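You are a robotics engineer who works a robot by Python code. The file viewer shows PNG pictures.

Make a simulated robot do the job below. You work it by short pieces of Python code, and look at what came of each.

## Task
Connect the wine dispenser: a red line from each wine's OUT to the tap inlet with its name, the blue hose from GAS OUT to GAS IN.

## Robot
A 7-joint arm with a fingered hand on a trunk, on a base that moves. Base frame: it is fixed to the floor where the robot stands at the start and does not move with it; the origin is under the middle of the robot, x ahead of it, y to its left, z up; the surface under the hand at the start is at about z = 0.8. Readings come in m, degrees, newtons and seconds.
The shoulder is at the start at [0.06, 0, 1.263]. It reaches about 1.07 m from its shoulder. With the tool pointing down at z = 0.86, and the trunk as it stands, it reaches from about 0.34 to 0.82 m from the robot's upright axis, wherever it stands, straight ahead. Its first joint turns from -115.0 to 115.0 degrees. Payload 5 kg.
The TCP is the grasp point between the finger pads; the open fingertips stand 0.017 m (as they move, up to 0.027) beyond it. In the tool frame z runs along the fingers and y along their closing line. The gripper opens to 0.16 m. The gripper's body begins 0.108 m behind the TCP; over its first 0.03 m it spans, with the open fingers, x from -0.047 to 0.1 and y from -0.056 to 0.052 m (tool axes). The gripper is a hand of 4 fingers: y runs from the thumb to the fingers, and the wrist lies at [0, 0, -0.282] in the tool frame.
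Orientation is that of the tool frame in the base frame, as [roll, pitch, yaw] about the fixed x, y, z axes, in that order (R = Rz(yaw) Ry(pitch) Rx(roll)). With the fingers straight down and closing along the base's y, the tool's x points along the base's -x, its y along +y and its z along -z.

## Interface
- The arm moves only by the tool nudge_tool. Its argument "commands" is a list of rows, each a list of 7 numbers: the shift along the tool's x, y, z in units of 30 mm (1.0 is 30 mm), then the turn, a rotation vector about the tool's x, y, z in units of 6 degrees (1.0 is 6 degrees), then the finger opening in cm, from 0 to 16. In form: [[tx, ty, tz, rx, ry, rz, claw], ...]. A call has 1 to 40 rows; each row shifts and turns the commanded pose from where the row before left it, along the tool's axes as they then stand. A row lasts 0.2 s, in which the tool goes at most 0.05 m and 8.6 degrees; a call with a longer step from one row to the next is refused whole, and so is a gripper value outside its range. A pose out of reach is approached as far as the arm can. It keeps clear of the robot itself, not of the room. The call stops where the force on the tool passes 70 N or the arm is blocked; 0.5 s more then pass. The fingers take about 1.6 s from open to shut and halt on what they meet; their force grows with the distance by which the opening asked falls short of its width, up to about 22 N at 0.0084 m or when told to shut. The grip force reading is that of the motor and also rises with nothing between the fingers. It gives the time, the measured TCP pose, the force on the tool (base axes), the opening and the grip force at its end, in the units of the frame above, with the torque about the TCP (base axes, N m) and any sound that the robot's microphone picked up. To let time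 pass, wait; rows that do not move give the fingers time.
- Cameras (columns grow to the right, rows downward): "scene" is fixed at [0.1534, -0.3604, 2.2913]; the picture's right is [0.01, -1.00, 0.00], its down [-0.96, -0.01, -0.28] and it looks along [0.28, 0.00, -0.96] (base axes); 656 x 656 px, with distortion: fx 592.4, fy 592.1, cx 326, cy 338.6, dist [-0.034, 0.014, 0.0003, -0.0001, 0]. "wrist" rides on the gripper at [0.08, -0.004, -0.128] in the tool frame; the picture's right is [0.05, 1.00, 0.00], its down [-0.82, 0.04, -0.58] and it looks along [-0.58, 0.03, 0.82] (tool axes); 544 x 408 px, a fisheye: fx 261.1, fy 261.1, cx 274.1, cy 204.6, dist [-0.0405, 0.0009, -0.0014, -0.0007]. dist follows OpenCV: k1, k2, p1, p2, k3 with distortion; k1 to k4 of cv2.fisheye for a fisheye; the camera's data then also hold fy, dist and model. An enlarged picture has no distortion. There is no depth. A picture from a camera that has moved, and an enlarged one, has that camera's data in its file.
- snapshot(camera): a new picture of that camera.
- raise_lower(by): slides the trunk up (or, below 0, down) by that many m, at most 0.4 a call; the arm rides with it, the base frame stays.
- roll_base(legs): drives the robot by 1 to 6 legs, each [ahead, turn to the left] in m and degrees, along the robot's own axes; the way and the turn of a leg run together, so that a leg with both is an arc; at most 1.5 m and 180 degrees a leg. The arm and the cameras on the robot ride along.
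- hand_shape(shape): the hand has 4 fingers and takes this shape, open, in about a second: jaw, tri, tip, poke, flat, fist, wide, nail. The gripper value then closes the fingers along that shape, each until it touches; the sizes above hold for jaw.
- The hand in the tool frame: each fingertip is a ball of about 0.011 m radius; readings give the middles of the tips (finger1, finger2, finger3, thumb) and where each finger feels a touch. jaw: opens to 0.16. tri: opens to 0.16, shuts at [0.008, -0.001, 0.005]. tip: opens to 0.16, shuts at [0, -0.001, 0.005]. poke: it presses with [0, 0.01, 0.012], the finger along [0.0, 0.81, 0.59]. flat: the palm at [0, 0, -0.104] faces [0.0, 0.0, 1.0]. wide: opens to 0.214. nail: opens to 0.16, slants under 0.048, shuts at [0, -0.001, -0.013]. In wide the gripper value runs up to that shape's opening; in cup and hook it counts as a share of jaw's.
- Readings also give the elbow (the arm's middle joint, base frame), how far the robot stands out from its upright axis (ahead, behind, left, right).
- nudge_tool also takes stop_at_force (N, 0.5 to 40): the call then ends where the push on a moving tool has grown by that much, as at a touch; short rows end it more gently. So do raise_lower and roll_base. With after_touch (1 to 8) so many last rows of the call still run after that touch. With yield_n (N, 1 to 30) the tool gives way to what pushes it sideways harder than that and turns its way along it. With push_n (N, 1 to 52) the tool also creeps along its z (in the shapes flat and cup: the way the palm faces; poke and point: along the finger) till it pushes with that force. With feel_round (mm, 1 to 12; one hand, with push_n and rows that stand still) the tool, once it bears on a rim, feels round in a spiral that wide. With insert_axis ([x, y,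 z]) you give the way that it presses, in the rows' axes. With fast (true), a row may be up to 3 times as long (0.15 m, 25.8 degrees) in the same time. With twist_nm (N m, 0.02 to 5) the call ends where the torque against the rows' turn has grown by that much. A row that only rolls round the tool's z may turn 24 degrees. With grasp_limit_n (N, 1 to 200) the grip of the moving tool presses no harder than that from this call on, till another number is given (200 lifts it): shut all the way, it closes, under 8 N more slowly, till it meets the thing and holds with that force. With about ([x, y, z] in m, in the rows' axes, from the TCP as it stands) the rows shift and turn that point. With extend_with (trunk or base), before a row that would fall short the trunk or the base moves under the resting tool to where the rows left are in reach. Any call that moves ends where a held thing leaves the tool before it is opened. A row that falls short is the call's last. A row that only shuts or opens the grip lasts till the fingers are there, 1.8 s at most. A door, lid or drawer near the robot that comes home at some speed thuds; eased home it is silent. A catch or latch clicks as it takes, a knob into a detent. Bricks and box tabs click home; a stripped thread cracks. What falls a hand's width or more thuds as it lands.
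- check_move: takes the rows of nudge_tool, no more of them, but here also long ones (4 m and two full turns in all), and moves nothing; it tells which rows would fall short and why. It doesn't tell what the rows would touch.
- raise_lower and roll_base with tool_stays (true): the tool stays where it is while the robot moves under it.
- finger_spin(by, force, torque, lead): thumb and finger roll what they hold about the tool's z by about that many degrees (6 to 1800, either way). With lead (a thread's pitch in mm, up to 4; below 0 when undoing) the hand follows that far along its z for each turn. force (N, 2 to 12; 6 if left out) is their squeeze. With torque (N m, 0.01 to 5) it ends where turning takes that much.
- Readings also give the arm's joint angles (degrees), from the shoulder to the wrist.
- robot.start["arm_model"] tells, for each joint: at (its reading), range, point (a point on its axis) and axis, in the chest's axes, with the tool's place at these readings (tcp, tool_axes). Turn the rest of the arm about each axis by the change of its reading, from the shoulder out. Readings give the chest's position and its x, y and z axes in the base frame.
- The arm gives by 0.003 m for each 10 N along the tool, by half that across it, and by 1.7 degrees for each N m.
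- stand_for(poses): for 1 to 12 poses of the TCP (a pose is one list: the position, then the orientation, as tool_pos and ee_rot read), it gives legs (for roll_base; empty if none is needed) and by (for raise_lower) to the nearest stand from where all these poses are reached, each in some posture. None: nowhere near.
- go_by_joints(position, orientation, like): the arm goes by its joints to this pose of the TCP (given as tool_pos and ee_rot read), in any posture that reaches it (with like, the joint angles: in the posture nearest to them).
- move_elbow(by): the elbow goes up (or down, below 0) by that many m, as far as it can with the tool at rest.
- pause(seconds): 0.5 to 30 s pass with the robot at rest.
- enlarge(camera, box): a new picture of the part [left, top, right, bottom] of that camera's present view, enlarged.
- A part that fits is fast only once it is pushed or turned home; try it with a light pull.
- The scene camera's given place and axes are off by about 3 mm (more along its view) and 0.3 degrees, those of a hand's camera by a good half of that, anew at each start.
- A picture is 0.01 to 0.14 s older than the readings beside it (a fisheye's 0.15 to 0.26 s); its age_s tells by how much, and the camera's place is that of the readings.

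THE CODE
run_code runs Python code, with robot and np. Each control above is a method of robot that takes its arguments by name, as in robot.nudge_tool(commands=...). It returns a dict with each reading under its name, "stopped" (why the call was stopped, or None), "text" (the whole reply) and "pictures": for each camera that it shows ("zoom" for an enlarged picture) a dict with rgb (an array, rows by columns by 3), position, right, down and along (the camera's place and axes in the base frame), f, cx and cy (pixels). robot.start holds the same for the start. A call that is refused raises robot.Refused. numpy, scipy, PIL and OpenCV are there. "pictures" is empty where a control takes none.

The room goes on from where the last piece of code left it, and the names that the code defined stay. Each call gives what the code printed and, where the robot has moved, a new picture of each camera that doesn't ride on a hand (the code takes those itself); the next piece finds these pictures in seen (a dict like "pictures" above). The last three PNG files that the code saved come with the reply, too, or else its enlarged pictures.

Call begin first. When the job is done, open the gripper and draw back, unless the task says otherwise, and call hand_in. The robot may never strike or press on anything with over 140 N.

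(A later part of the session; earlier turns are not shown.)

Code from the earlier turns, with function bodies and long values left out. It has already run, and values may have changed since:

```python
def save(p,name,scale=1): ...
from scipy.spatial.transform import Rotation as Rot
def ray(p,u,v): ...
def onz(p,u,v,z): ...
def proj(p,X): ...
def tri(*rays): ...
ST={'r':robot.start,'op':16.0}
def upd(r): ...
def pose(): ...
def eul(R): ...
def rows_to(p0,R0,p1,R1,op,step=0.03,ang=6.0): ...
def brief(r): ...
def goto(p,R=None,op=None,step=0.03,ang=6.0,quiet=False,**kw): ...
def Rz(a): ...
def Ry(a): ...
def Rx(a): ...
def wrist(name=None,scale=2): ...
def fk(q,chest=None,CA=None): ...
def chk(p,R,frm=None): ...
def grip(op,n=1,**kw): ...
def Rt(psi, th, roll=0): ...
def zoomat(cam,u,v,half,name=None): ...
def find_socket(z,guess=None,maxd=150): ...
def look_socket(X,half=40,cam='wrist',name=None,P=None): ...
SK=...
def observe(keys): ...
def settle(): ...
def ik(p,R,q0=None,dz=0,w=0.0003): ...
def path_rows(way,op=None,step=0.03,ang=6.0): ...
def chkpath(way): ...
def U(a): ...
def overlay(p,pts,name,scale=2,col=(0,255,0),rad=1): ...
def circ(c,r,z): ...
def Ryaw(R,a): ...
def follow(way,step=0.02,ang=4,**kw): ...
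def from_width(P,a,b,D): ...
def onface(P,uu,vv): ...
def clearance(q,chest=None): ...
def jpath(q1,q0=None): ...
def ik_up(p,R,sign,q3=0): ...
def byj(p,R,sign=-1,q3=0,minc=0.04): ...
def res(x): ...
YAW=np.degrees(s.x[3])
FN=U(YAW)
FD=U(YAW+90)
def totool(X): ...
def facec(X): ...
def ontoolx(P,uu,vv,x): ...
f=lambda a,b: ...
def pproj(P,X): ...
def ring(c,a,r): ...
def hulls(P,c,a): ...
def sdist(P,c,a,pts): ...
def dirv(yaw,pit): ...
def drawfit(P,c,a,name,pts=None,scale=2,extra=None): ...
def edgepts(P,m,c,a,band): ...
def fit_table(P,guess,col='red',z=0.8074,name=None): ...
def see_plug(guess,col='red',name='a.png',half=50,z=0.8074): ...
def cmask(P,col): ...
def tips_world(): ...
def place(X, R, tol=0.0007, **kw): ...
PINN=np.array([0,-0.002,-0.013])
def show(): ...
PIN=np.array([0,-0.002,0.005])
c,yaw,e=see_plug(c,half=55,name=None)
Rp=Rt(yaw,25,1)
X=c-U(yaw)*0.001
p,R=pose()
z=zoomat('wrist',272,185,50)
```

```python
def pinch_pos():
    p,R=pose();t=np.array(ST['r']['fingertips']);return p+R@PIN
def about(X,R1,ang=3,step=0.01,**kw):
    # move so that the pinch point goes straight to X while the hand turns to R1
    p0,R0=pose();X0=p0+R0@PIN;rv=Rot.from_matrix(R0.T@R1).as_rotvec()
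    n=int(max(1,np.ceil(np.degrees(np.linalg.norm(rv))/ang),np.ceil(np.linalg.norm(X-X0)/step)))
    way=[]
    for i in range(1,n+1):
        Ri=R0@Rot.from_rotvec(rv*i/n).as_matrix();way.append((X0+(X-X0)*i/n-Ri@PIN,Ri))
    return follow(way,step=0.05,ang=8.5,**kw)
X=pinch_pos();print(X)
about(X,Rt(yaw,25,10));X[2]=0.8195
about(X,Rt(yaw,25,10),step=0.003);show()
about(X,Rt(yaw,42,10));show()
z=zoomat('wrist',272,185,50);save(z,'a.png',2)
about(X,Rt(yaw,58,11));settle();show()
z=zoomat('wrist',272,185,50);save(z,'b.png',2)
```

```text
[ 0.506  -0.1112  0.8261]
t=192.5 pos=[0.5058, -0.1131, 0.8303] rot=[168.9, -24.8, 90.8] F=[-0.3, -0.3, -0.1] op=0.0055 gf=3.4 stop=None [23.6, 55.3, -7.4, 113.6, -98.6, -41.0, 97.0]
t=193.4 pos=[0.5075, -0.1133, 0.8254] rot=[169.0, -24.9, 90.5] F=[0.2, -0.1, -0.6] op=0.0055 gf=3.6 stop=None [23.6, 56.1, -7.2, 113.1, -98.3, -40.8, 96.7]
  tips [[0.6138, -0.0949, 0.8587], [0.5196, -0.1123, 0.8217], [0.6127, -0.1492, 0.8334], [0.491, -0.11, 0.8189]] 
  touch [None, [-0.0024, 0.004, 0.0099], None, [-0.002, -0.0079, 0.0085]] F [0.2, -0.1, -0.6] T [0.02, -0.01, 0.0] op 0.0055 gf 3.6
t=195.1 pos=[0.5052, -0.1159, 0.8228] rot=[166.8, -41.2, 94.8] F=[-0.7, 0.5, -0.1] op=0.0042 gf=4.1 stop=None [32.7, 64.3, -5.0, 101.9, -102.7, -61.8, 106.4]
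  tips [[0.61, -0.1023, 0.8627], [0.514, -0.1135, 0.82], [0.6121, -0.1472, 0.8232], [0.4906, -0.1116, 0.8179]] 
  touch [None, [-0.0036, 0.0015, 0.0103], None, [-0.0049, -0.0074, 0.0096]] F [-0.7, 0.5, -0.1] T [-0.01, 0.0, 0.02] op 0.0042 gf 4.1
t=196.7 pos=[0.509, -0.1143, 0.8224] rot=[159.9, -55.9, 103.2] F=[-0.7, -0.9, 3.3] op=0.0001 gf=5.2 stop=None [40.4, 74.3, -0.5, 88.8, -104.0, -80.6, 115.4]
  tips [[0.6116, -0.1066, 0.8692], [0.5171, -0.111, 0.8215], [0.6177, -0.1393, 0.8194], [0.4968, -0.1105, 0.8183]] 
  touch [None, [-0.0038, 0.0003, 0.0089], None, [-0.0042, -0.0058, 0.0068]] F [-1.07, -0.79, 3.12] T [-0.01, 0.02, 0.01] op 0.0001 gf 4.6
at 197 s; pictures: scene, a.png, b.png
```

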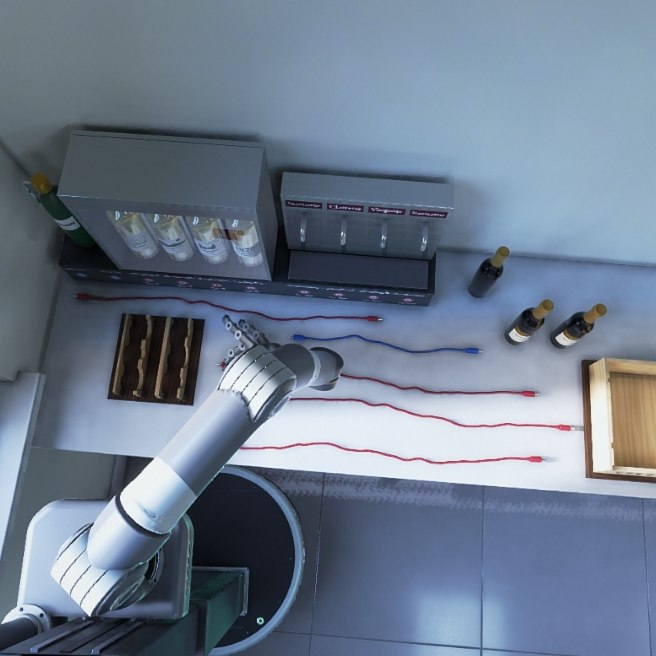

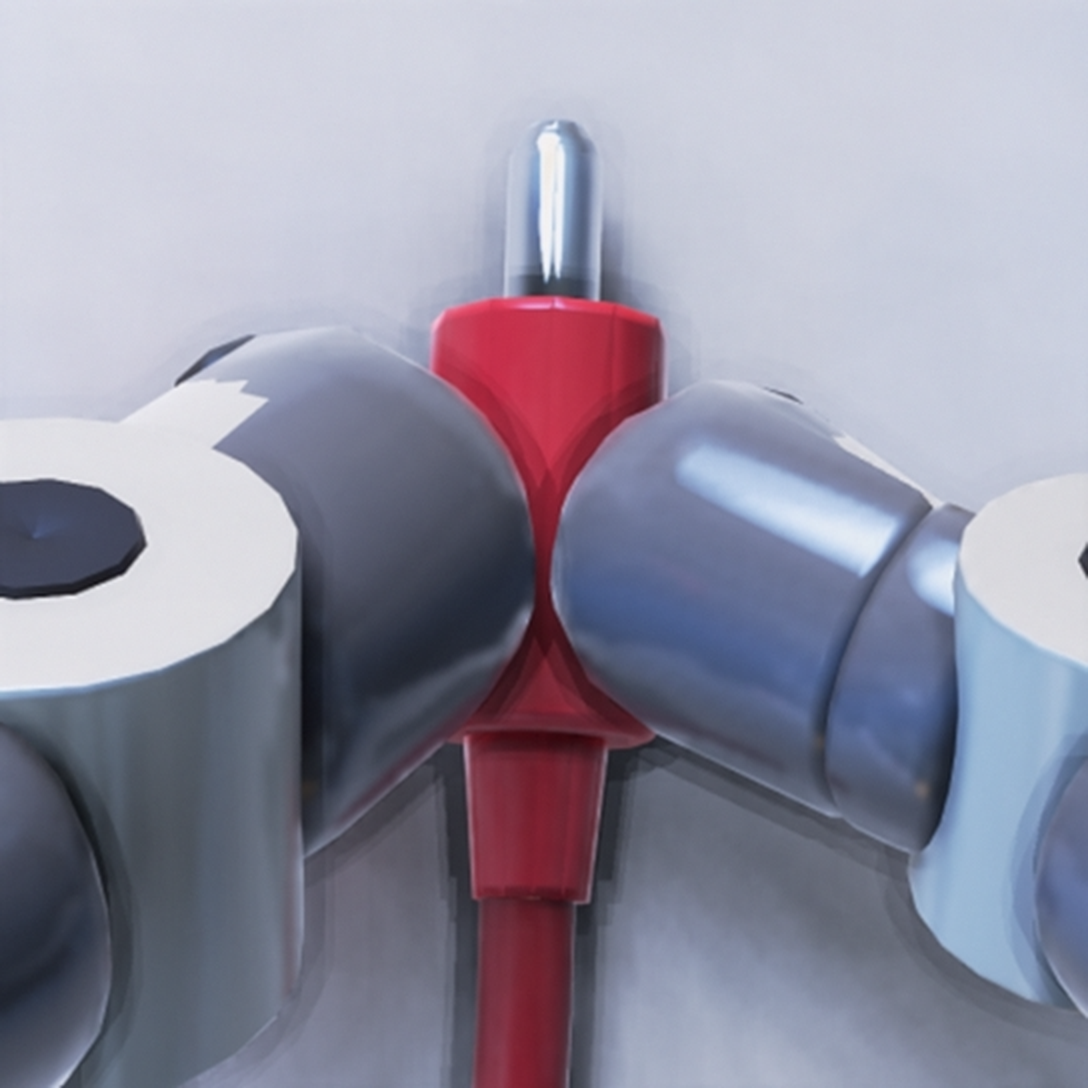

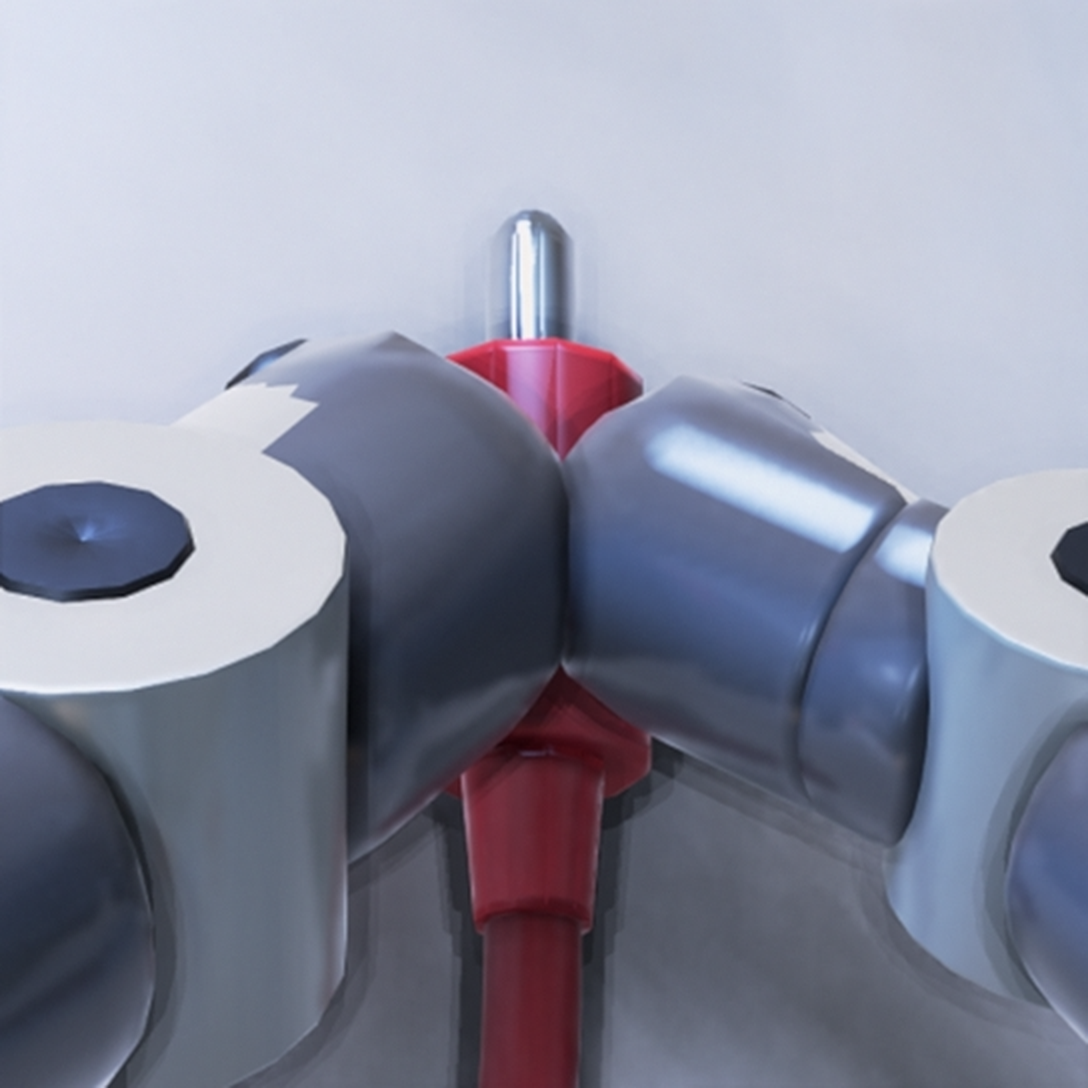

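```python
grip(2.6)
p,R=pose();goto(p+[0,0,0.04],R,step=0.01)
r=upd(robot.hand_shape(shape='nail'));ST['op']=16;grip(2.6)
PIN=PINN.copy()
about(np.array([c[0],c[1]-0.002,0.838]),Rt(yaw,5,4),ang=6);settle()
c,yaw,e=see_plug(c,half=55,name=None)
Rp=Rt(yaw,5,4);X=c-U(yaw)*0.001
place(np.array([X[0],X[1],0.817]),Rp,step=0.006)
r=upd(robot.nudge_tool(commands=[[0,0,0,0,0,0,2.6]]*8,push_n=3));show()
r=grip(0,3,grasp_limit_n=5,push_n=3);show()
z=zoomat('wrist',272,195,55);save(z,'a.png',2)
p,R=pose();goto(p+[0,0,0.016],R,step=0.008);settle();show()
r=grip(0,3,grasp_limit_n=20);show()
z=zoomat('wrist',272,195,55);save(z,'b.png',2)
```

```text
t=198.7 pos=[0.5083, -0.1135, 0.8225] rot=[159.9, -55.9, 103.2] F=[0.0, 0.2, -0.1] op=0.0257 gf=0.0 stop=None [[0.03, 0.1242, -0.0149], [0.0003, 0.0239, 0.0065], [-0.0303, 0.1219, -0.0125], [0.0006, -0.0261, 0.0044]]
t=200.0 pos=[0.5078, -0.1138, 0.8628] rot=[160.0, -55.8, 103.0] F=[-0.3, 0.9, 0.3] op=0.0253 gf=0.1 stop=None
t=203.8 pos=[0.5077, -0.1138, 0.863] rot=[160.0, -56.0, 103.2] F=[-0.1, -0.1, 0.2] op=0.0266 gf=0.0 stop=None [[0.0296, 0.1219, -0.0138], [-0.0003, 0.0218, -0.0133], [-0.0297, 0.1201, -0.0106], [0.0, -0.0265, -0.0134]]
t=206.1 pos=[0.5099, -0.1119, 0.8258] rot=[175.8, -5.2, 86.1] F=[-0.3, -0.1, -0.1] op=0.0255 gf=0.0 stop=None [2.3, 52.7, -16.7, 116.5, -107.2, -23.8, 113.1]
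plug (array([ 0.5117, -0.1066,  0.8074]), 86.11623024555526, 1.9428818845993745)
pinch [ 0.5114 -0.1077  0.8168] err [-0.2 -0.1 -0.2] t=208.7 pos=[0.5144, -0.1068, 0.804] rot=[176.0, -5.0, 86.6] F=[-0.1, 0.1, 0.5] op=0.0255 gf=0.1 stop=None
  tips [[0.6398, -0.0866, 0.8264], [0.5373, -0.1083, 0.8123], [0.6357, -0.1463, 0.8214], [0.4878, -0.1058, 0.8124]] 
  touch [None, None, None, [-0.0019, -0.0259, -0.0023]] F [-0.14, 0.18, 0.99] T [-0.02, 0.1, -0.03] op 0.0262 gf 0.1
t=212.6 pos=[0.516, -0.107, 0.8001] rot=[175.7, -4.9, 86.7] F=[0.6, -0.3, 2.2] op=0.0096 gf=5.1 stop=None [[0.0297, 0.1057, -0.0013], [0.0003, 0.0128, -0.0121], [-0.0301, 0.1085, -0.0043], [-0.0001, -0.0187, -0.0143]]
  tips [[0.6228, -0.0843, 0.8118], [0.5278, -0.1085, 0.8131], [0.6219, -0.1442, 0.8099], [0.4962, -0.1071, 0.8129]] 
  touch [None, [0.0003, 0.0049, -0.0087], [-0.0316, 0.1089, 0.0054], [-0.0019, -0.0103, -0.011]] F [0.4, 0.11, 1.95] T [-0.1, -0.23, -0.03] op 0.0096 gf 5.1
t=213.4 pos=[0.5149, -0.1069, 0.8142] rot=[176.0, -5.0, 86.8] F=[0.2, -0.5, -0.2] op=0.0092 gf=5.0 stop=None
  tips [[0.6177, -0.0827, 0.8226], [0.5266, -0.1084, 0.8271], [0.6137, -0.1426, 0.8166], [0.495, -0.107, 0.8271]] 
  touch [None, [-0.0001, 0.0049, -0.0086], None, [0.0002, -0.0087, -0.0111]] F [-0.26, -0.33, -0.15] T [0.04, 0.0, 0.01] op 0.0092 gf 4.6
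t=215.0 pos=[0.5148, -0.1069, 0.8142] rot=[175.9, -4.9, 86.6] F=[-0.1, 0.9, -0.6] op=0.0065 gf=19.7 stop=None [[0.0292, 0.0946, 0.0041], [0.0003, 0.0128, -0.0121], [-0.0301, 0.0957, 0.0039], [0.0005, -0.0175, -0.015]]
  tips [[0.611, -0.0837, 0.8194], [0.5266, -0.1084, 0.8272], [0.6086, -0.1428, 0.8146], [0.4963, -0.1065, 0.8279]] 
  touch [None, [-0.0004, 0.005, -0.0101], None, [0.0007, -0.0081, -0.0105]] F [-0.14, -0.21, -0.3] T [0.0, -0.01, -0.03] op 0.0065 gf 19.7
at 215 s; pictures: scene, a.png, b.png
```

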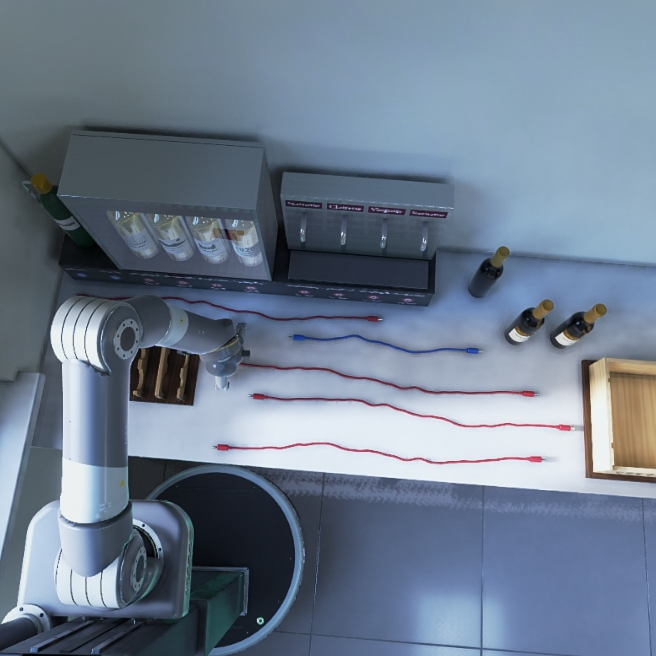

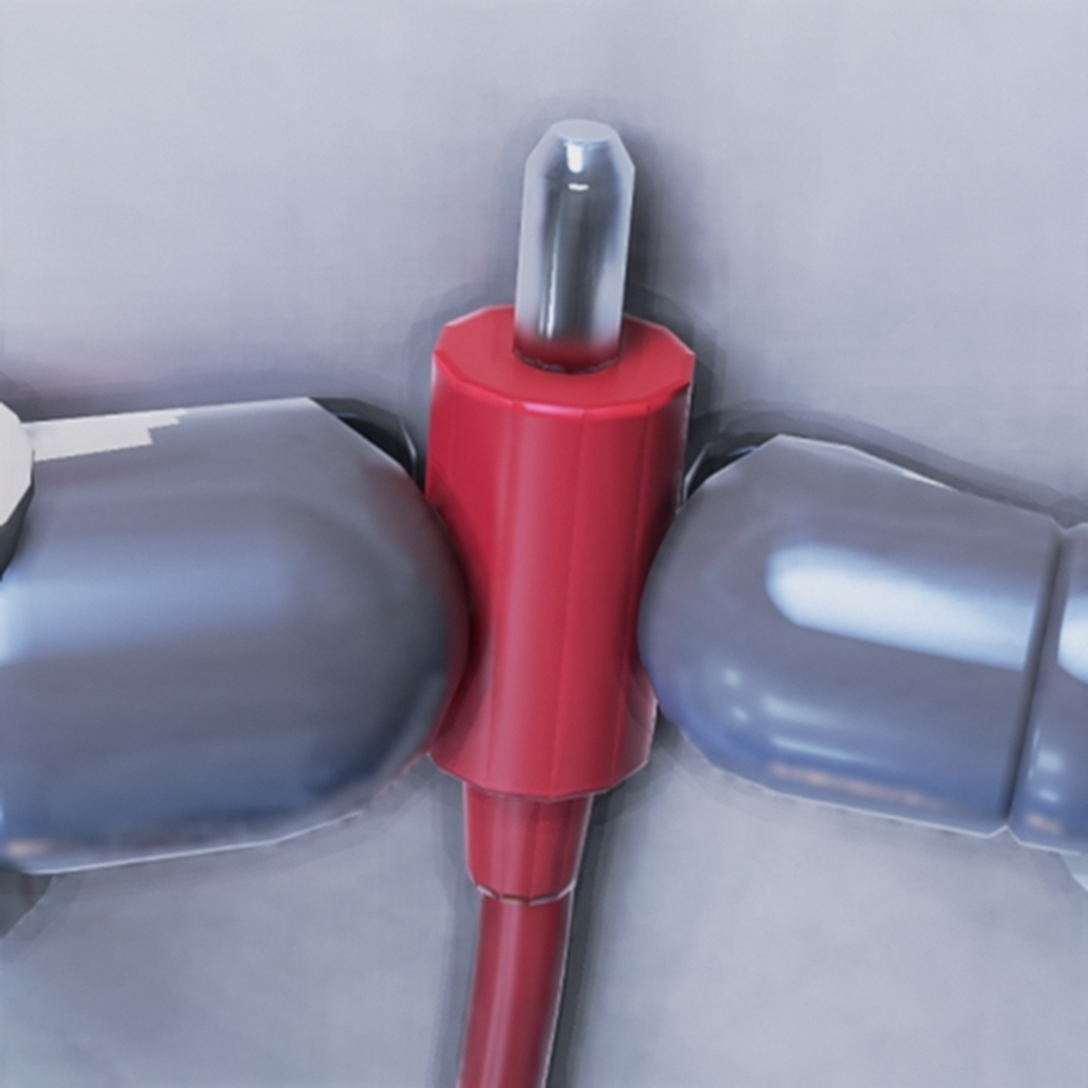

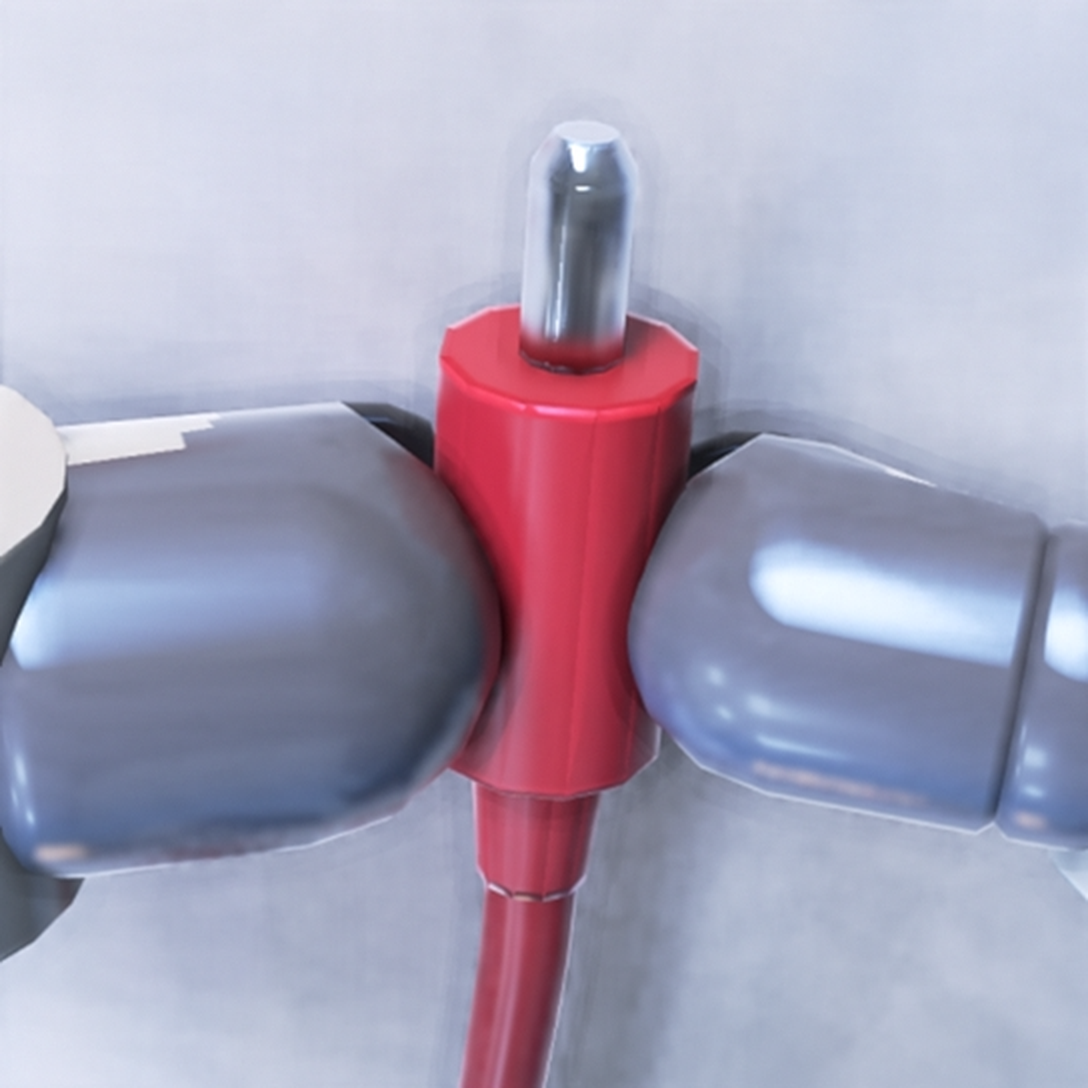

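```python
p,R=pose();goto(p+[0,0,0.02],R,step=0.008)
r=upd(robot.pause(seconds=15));print(r['mean force']);show()
W=wrist('a.png')
z=zoomat('wrist',272,195,55);save(z,'b.png',2)
```

```text
t=216.0 pos=[0.5146, -0.1067, 0.8344] rot=[175.8, -5.1, 86.3] F=[-0.4, 0.5, -0.8] op=0.0067 gf=19.9 stop=None
[-0.01, -0.06, -0.13]
  tips [[0.611, -0.0837, 0.8397], [0.5267, -0.1086, 0.8471], [0.6068, -0.1429, 0.8331], [0.4961, -0.1059, 0.848]] 
  touch [None, [-0.0003, 0.0049, -0.0097], None, [0.0005, -0.0093, -0.0109]] F [-0.01, -0.06, -0.13] T [0.01, -0.03, -0.03] op 0.0066 gf 19.8
at 231 s; pictures: scene, a.png, b.png
```

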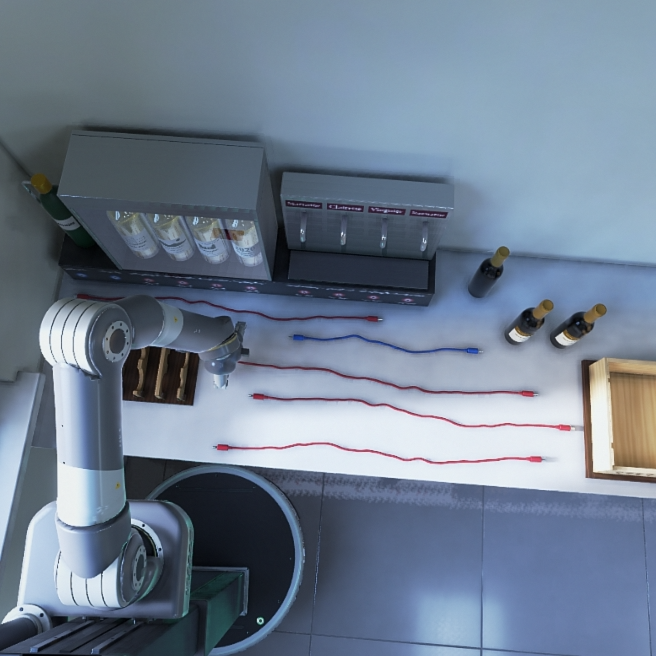

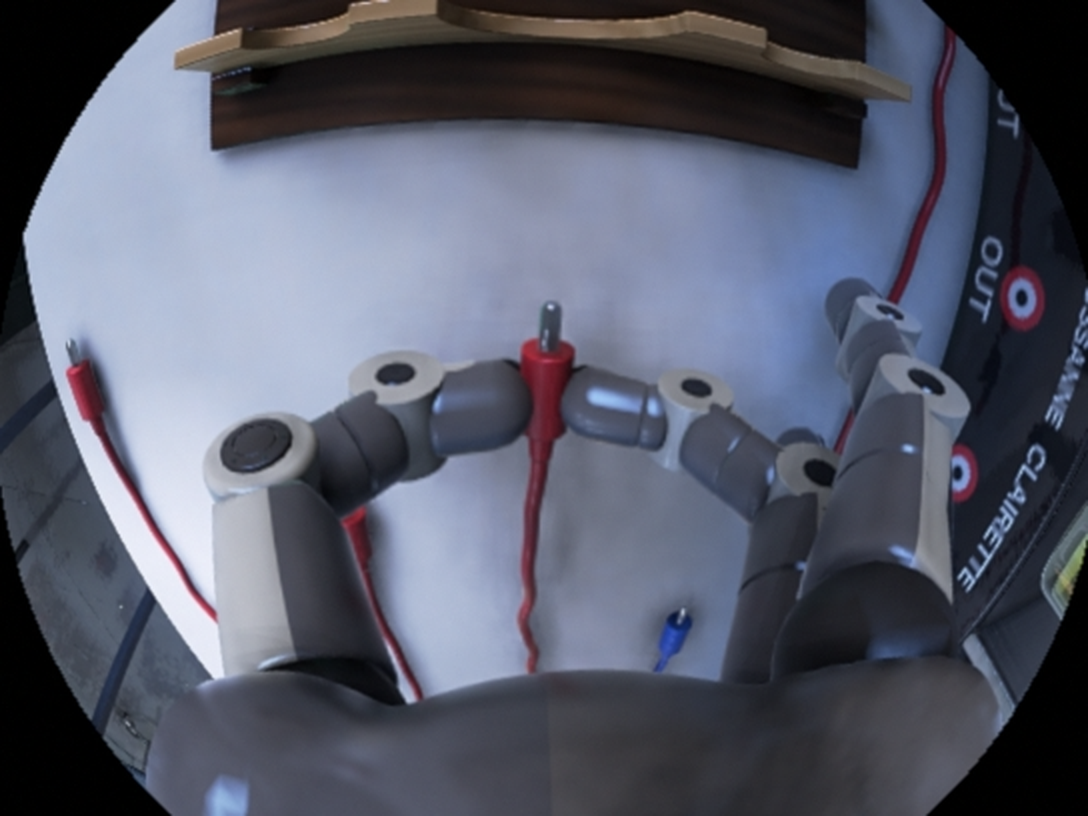

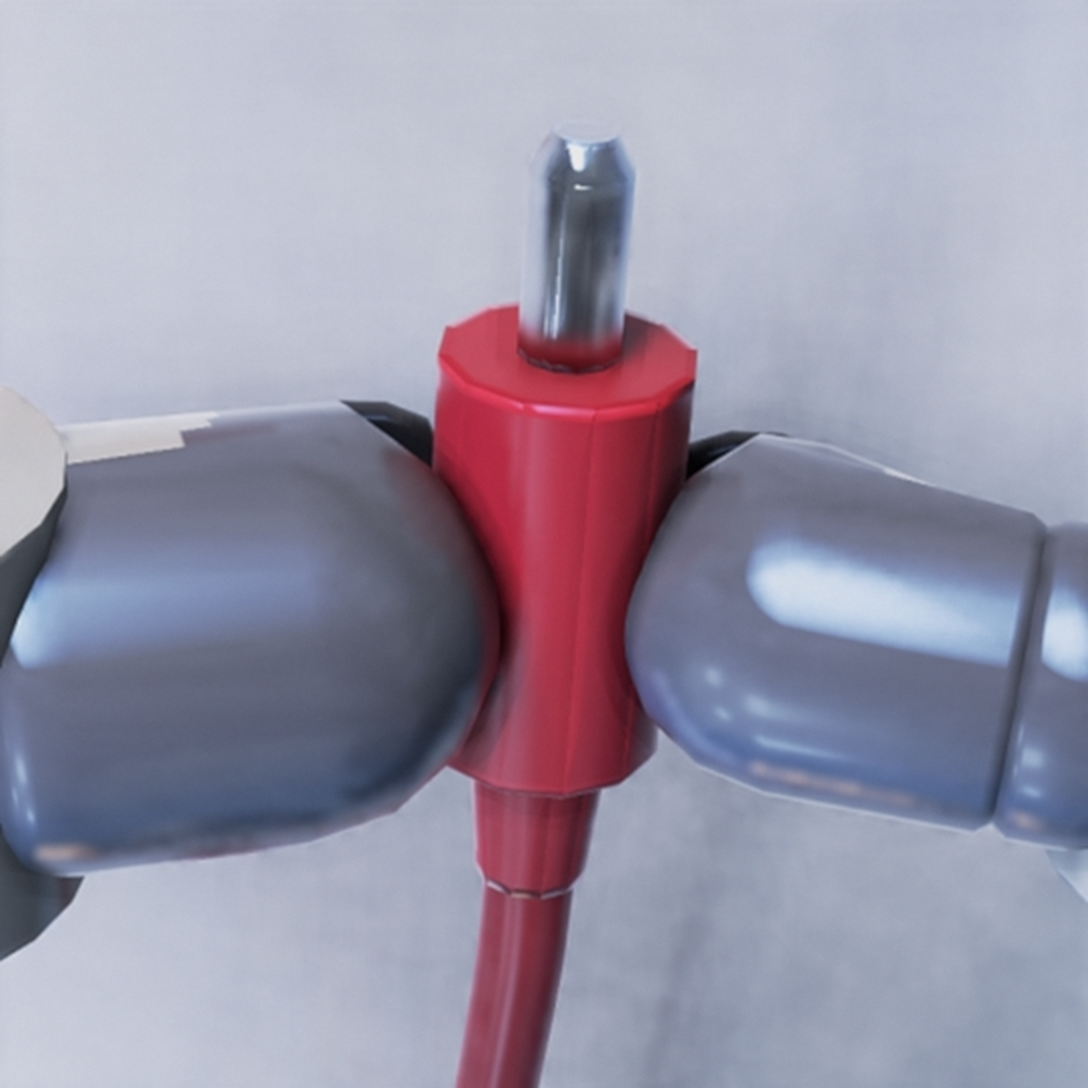

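```python
def F2W(dep,lat,z): return np.array([*(SK['mt']+FN*dep+FD*lat)[:2],z])
for px in ((25,240),(60,390),(130,540),(215,672)): print(facec(onz(W,px[0]/2,px[1]/2,0.8)))
for lat in (0.5,0.4,0.3,0.2,0.1,0.0):
    X=F2W(-0.44,lat,0.813);Rn=Rt(YAW+90,5,4);Rq=Rt(YAW+90,58,11)
    print(lat,X,'NAIL',chkpath([(X+[0,0,0.03]-Rn@PINN,Rn),(X-Rn@PINN,Rn)])[:200])
    print('    TIP',chkpath([(X+[0,0,0.05],Rq),(X,Rq)])[:200])
```

```text
[-0.4438  0.2452  0.8   ]
[-0.4418  0.165   0.8   ]
[-0.4355  0.0653  0.8   ]
[-0.4355 -0.0752  0.8   ]
0.5 [0.2939 0.2257 0.813 ] NAIL 8 rows: every row is in reach
    TIP 8 rows: every row is in reach
0.4 [0.2873 0.126  0.813 ] NAIL 7 rows: would fall short: row 6 (row 6: joint 4 at its end (1 is at the shoulder); short by 0.046 m and 0.0 degrees; another posture of the arm reaches the last pose; with extend_with the robot looks 
    TIP 7 rows: every row is in reach
0.3 [0.2807 0.0262 0.813 ] NAIL 6 rows: would fall short: row 4, 5, 6 (row 4: joint 4 at its end (1 is at the shoulder); short by 0.004 m and 0.0 degrees; the last pose is in reach with the trunk moved by 0.05 m; with extend_with th
    TIP 6 rows: every row is in reach
0.2 [ 0.274  -0.0736  0.813 ] NAIL 6 rows: would fall short: row 5 (row 5: joint 4 at its end (1 is at the shoulder); short by 0.035 m and 0.0 degrees; the last pose is in reach with the trunk moved by 0.05 m; with extend_with the robo
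    TIP 6 rows: every row is in reach
0.1 [ 0.2674 -0.1734  0.813 ] NAIL 6 rows: every row is in reach
    TIP 6 rows: every row is in reach
0.0 [ 0.2607 -0.2732  0.813 ] NAIL 7 rows: every row is in reach
    TIP 7 rows: every row is in reach
at 231 s; pictures: scene
```

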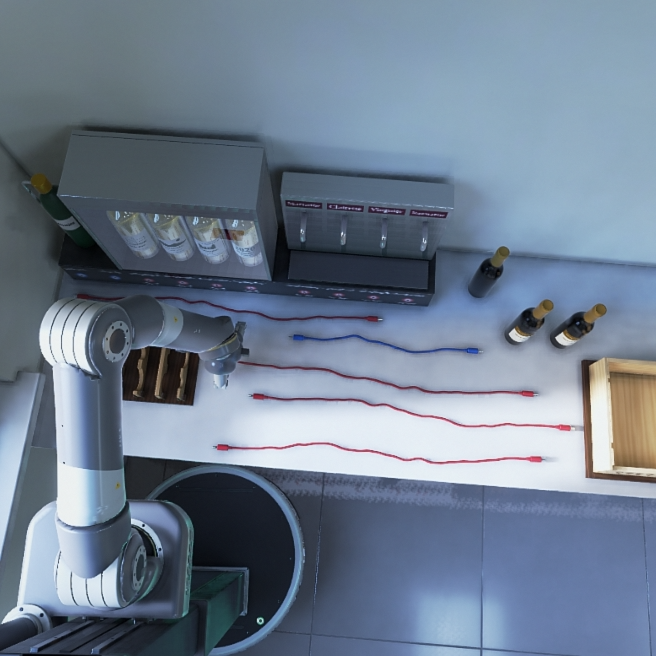

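```python
def lay_down(X,yaw,roll=5,th=5):
    # nail grip: plug's axis is about 5.5 mm under the pinch point
    r=grip(0,1,grasp_limit_n=5)
    Rn=Rt(yaw,th,roll)
    place(np.array([X[0],X[1],0.819]),Rn,step=0.008,tol=0.001)
    p,R=pose();goto(p-[0,0,0.0055],R,step=0.002,quiet=True);show()
    grip(1.7);grip(2.6)
    p,R=pose();goto(p+[0,0,0.03],R,step=0.008,quiet=True)
lay_down([0.50,-0.107],yaw)
settle();c2,yaw2,e=see_plug([0.50,-0.107],half=55,name=None)
r=upd(robot.raise_lower(by=0.09,tool_stays=True)); print(brief(r),r['joint angles'],r['chest position'])
about(np.array([0.30,-0.11,0.845]),Rt(88,5,4),step=0.03,ang=6);settle()
c,yaw,e=see_plug([0.30,-0.108],half=60,name='a.png')
W=wrist('b.png')
```

```text
t=231.7 pos=[0.5147, -0.1064, 0.8343] rot=[175.8, -5.1, 86.3] F=[-0.2, -0.4, 0.9] op=0.0067 gf=6.5 stop=None [[0.0302, 0.0942, 0.0047], [-0.0003, 0.013, -0.012], [-0.0305, 0.0941, 0.0054], [-0.0002, -0.0179, -0.0134]]
pinch [ 0.4997 -0.1068  0.8197] err [-0.3  0.2  0.7] t=233.0 pos=[0.5029, -0.1058, 0.807] rot=[174.9, -5.1, 86.9] F=[-0.8, 0.8, 0.2] op=0.0073 gf=4.7 stop=None
  tips [[0.6043, -0.0818, 0.8141], [0.5149, -0.1077, 0.8166], [0.6019, -0.1415, 0.8091], [0.4828, -0.1062, 0.8169]] 
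  touch [None, [0.0, 0.0049, -0.0088], [-0.0313, 0.099, 0.0112], [-0.0002, -0.0091, -0.0096]] F [-2.4, 1.1, 4.2] T [-0.19, -0.39, -0.02] op 0.0073 gf 5.0
t=236.4 pos=[0.5038, -0.1063, 0.8046] rot=[174.5, -4.8, 86.8] F=[-1.0, 0.3, 2.7] op=0.0147 gf=0.1 stop=None [[0.0302, 0.0997, 0.0023], [0.0005, 0.0179, -0.0108], [-0.03, 0.1008, 0.0017], [-0.0001, -0.0226, -0.0141]]
t=237.3 pos=[0.5024, -0.1055, 0.8022] rot=[175.0, -5.1, 86.7] F=[0.1, -0.5, 0.8] op=0.0258 gf=0.0 stop=None [[0.0301, 0.1188, -0.0095], [0.0007, 0.0229, -0.0122], [-0.0301, 0.1239, -0.0136], [0.0009, -0.0254, -0.0138]]
plug (array([ 0.5015, -0.105 ,  0.8074]), 85.49480490539864, 1.7698275089543873)
t=241.1 pos=[0.5028, -0.107, 0.8306] rot=[175.0, -5.1, 86.7] F=[0.7, -0.1, 0.8] op=0.0261 gf=0.0 stop=None [13.7, 63.2, -3.7, 111.8, -93.8, -10.9, 87.8] [0.0003, 0.0001, 1.3586]
t=243.0 pos=[0.3036, -0.1073, 0.8323] rot=[175.7, -5.1, 88.2] F=[-0.8, -0.2, -0.8] op=0.0261 gf=0.0 stop=None [2.3, 68.9, -21.5, 137.6, -33.4, -44.1, 42.7]
plug (array([ 0.2995, -0.1081,  0.8074]), 88.4328282420544, 1.9710891216472806)
at 244 s; pictures: scene, a.png, b.png
```

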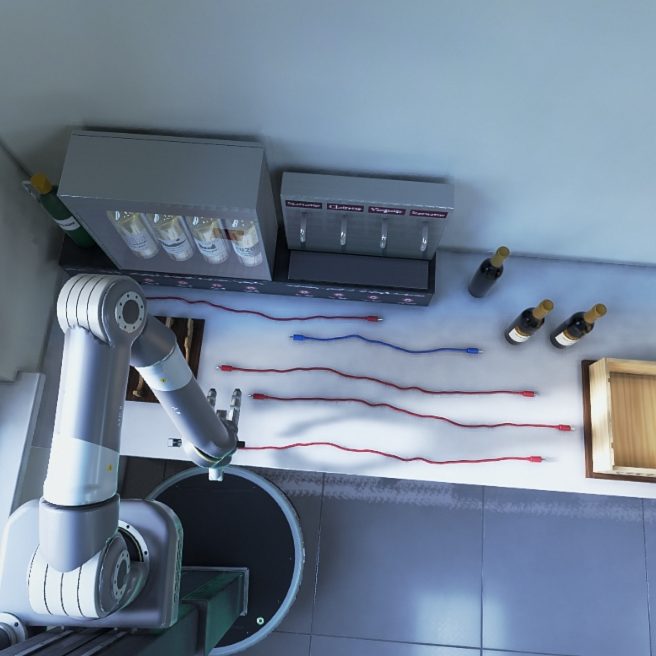

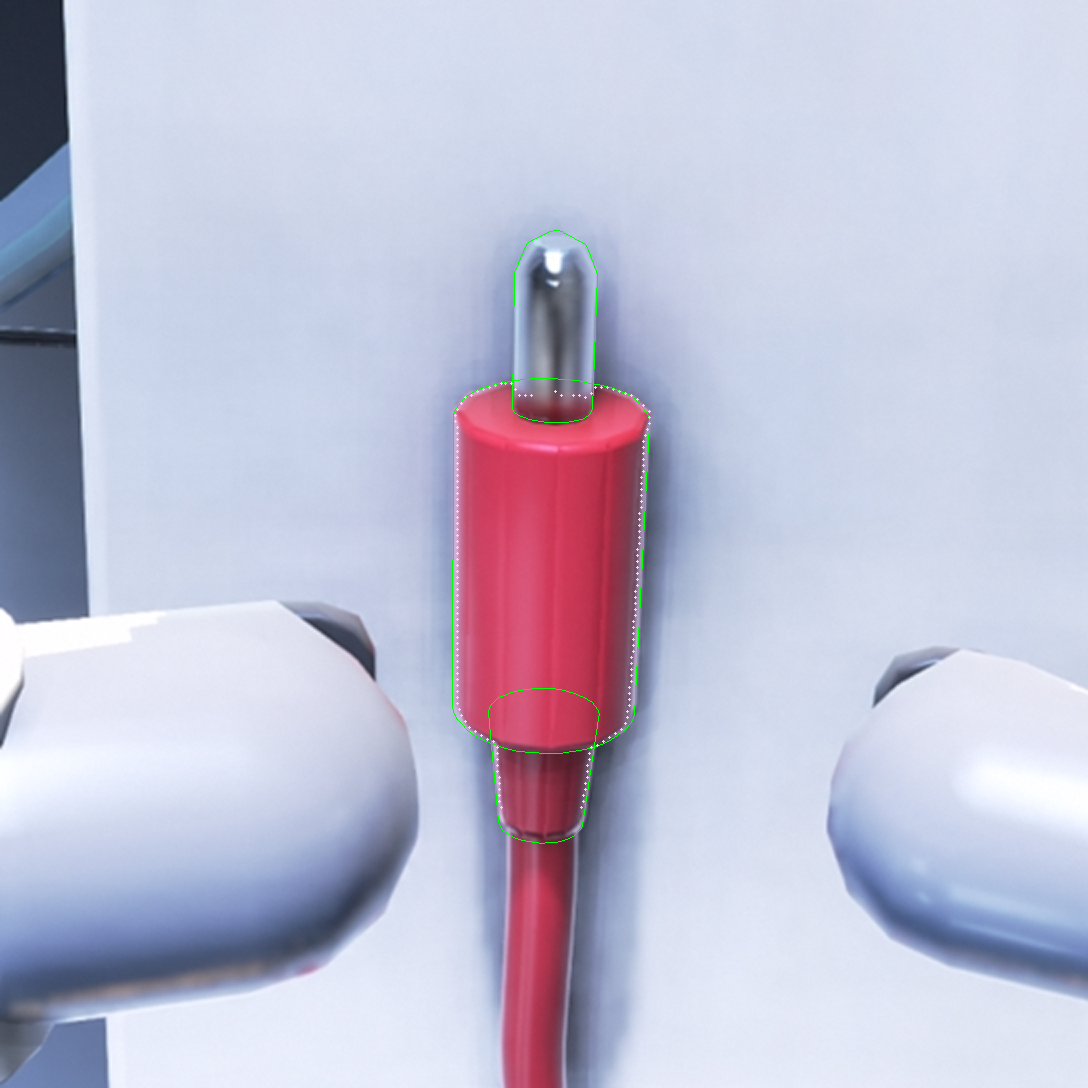

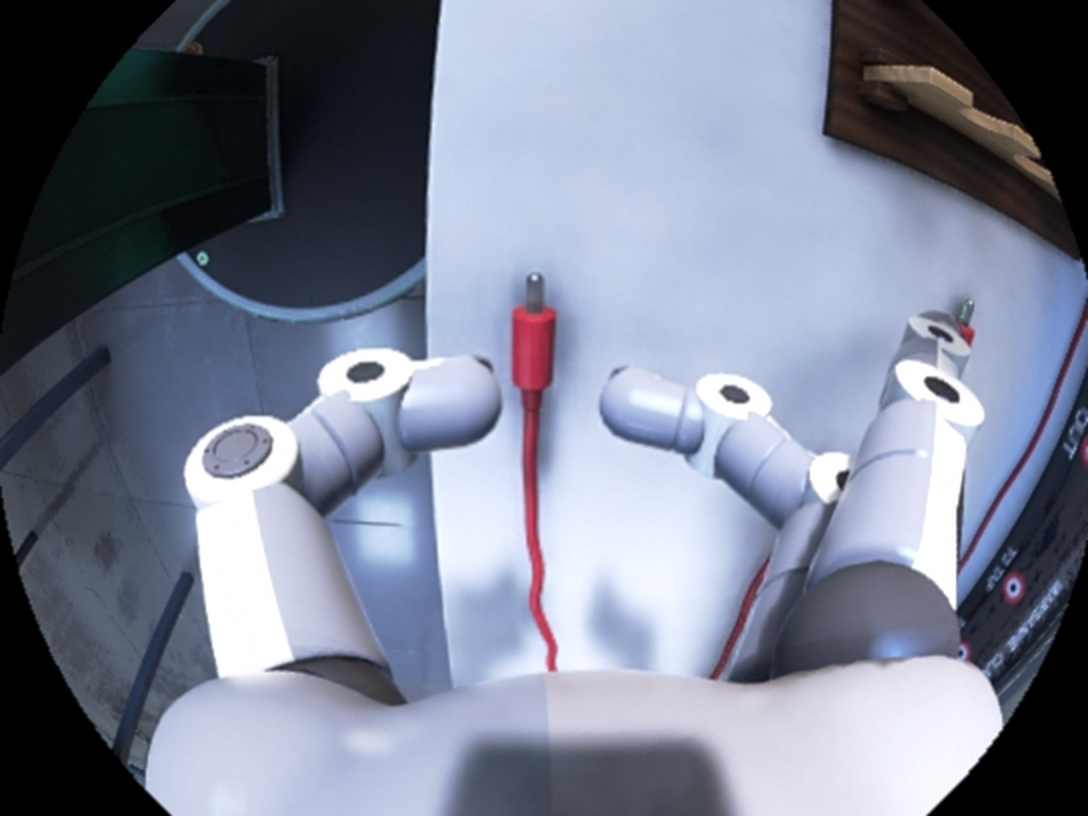

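```python
for px in ((439,20),(431,180),(427,300),(440,560),(450,670)): print(facec(onz(W,px[0]/2-.25,px[1]/2-.25,0.8)))
print(facec(c))
def nail_pick(c,yaw,force=8,th=5,roll=4.5,back=0.001):
    global PIN
    PIN=PINN.copy()
    Rp=Rt(yaw,th,roll);X=c-U(yaw)*back
    place(np.array([X[0],X[1],0.817]),Rp,step=0.008,tol=0.001)
    r=upd(robot.nudge_tool(commands=[[0,0,0,0,0,0,ST['op']]]*8,push_n=3))
    ST['op']=0;r=upd(robot.nudge_tool(commands=[[0,0,0,0,0,0,0]]*3,grasp_limit_n=5,push_n=3));show()
    p,R=pose();goto(p+[0,0,0.016],R,step=0.008,quiet=True)
    r=upd(robot.nudge_tool(commands=[[0,0,0,0,0,0,0]]*2,grasp_limit_n=force));show()
    return ST['r']['opening']>0.005
print(nail_pick(c,yaw))
```

```text
[-0.4491  0.276   0.8   ]
[-0.4482  0.2214  0.8   ]
[-0.4489  0.1805  0.8   ]
[-0.4486  0.0571  0.8   ]
[-0.4499 -0.0444  0.8   ]
[-0.4123  0.1672  0.8074]
pinch [ 0.2999 -0.108   0.8168] err [ 0.4  1.2 -0.2] t=246.3 pos=[0.303, -0.1069, 0.8041] rot=[175.4, -5.1, 88.7] F=[-0.8, 0.2, 0.1] op=0.0261 gf=0.1 stop=None
  tips [[0.4151, -0.0803, 0.8161], [0.3163, -0.1082, 0.8132], [0.4118, -0.1406, 0.8097], [0.2834, -0.1081, 0.8128]] 
  touch [None, [-0.0002, 0.005, -0.0083], [-0.0306, 0.1086, 0.0068], [-0.0005, -0.0106, -0.0094]] F [0.16, 0.16, 2.15] T [-0.02, -0.15, 0.01] op 0.0088 gf 5.3
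  tips [[0.4095, -0.0803, 0.8263], [0.3161, -0.1086, 0.8281], [0.3992, -0.1396, 0.8163], [0.2849, -0.1082, 0.8282]] 
  touch [None, [0.0001, 0.0047, -0.0102], None, [-0.0002, -0.0103, -0.0105]] F [0.07, -0.03, -0.18] T [-0.01, 0.0, 0.03] op 0.008 gf 7.9
True
at 252 s; pictures: scene
```

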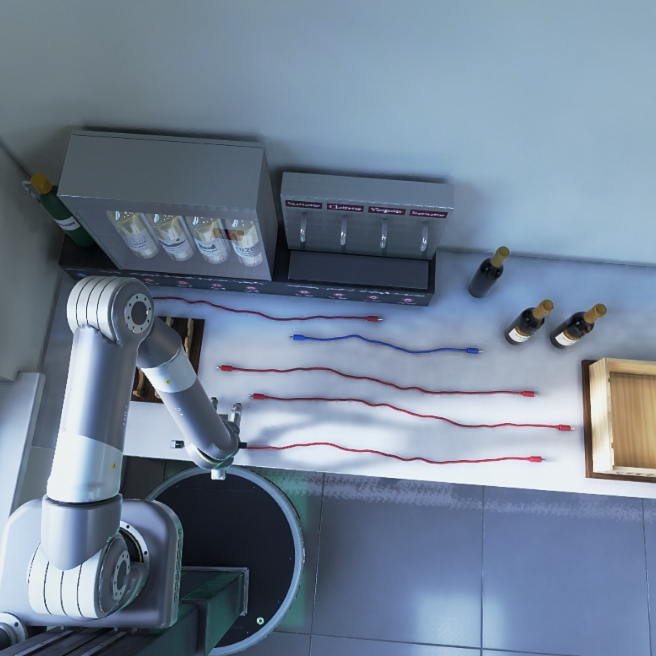

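```python
EDGE=-0.4488
def lay_down(X,yaw,roll=8,th=5,lift=0.035):
    Rn=Rt(yaw,th,roll)
    off=Rn@np.array([0,0,0.0055])   # plug's axis relative to the pinch point
    P=np.array([X[0],X[1],0.8074])-off
    about(P+[0,0,0.012],Rn,step=0.015,ang=5)
    place(P+[0,0,0.004],Rn,step=0.008,tol=0.0008)
    p,R=pose();goto(p-[0,0,0.004],R,step=0.002,quiet=True);show()
    grip(1.6);grip(2.6)
    p,R=pose();goto(p+[0,0,lift],R,step=0.008,quiet=True)
X=F2W(EDGE+0.010,0.18,0.8074)
lay_down(X,YAW+93)
PT=np.array([0,-0.002,0.005])
r=upd(robot.hand_shape(shape='tip'));ST['op']=16;grip(3.0);PIN=PT.copy()
about(np.array([X[0],X[1]-0.01,0.84]),Rt(YAW+93,58,13),ang=6);settle()
c,yaw,e=see_plug(X,half=60,name='a.png');print(facec(c))
W=wrist('b.png')
```

```text
t=252.9 pos=[0.2765, -0.0935, 0.8112] rot=[172.0, -4.7, 89.7] F=[0.3, 0.8, -0.2] op=0.0079 gf=8.1 stop=None [2.6, 75.9, -19.6, 139.9, -18.7, -56.4, 34.8]
pinch [ 0.2744 -0.0945  0.8181] err [ 1.3 -0.4  1.3] t=254.7 pos=[0.2782, -0.0934, 0.8056] rot=[172.1, -5.2, 90.0] F=[-0.5, 0.6, 0.6] op=0.0079 gf=7.8 stop=None
  tips [[0.3816, -0.0648, 0.8198], [0.2888, -0.0947, 0.8156], [0.3722, -0.1241, 0.8087], [0.2576, -0.0948, 0.8136]] 
  touch [None, [0.0003, 0.0048, -0.0094], [-0.0304, 0.0943, 0.0139], [0.0, -0.0091, -0.0112]] F [-1.3, -0.1, 2.7] T [-0.1, -0.28, -0.03] op 0.0079 gf 8.2
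t=256.7 pos=[0.2782, -0.0932, 0.8017] rot=[171.8, -5.1, 89.9] F=[-1.3, 0.0, 2.0] op=0.0153 gf=0.0 stop=None [[0.0305, 0.106, -0.0006], [0.0, 0.0171, -0.0116], [-0.0296, 0.0985, 0.0033], [0.0, -0.0216, -0.0139]]
t=257.8 pos=[0.2779, -0.0922, 0.8009] rot=[172.0, -5.3, 90.0] F=[0.0, -0.2, -0.6] op=0.0259 gf=0.0 stop=None [[0.0301, 0.1201, -0.0111], [-0.0004, 0.0232, -0.012], [-0.0301, 0.1246, -0.0136], [0.0001, -0.0257, -0.0144]]
t=263.2 pos=[0.2784, -0.0899, 0.8357] rot=[172.0, -5.3, 90.0] F=[-0.6, 0.1, -0.1] op=0.0291 gf=0.0 stop=None [[0.0306, 0.1221, -0.011], [0.0002, 0.0237, 0.0067], [-0.0308, 0.122, -0.012], [-0.0001, -0.0284, 0.0033]]
t=265.7 pos=[0.275, -0.1107, 0.8437] rot=[156.6, -55.4, 108.9] F=[0.3, -0.3, -0.1] op=0.0299 gf=0.0 stop=None [38.0, 84.8, -22.6, 105.5, -89.0, -88.0, 79.5]
plug (array([ 0.2758, -0.0931,  0.8074]), 89.6676909486723, 2.069237835554161)
[-0.4369  0.1807  0.8074]
at 266 s; pictures: scene, a.png, b.png
```

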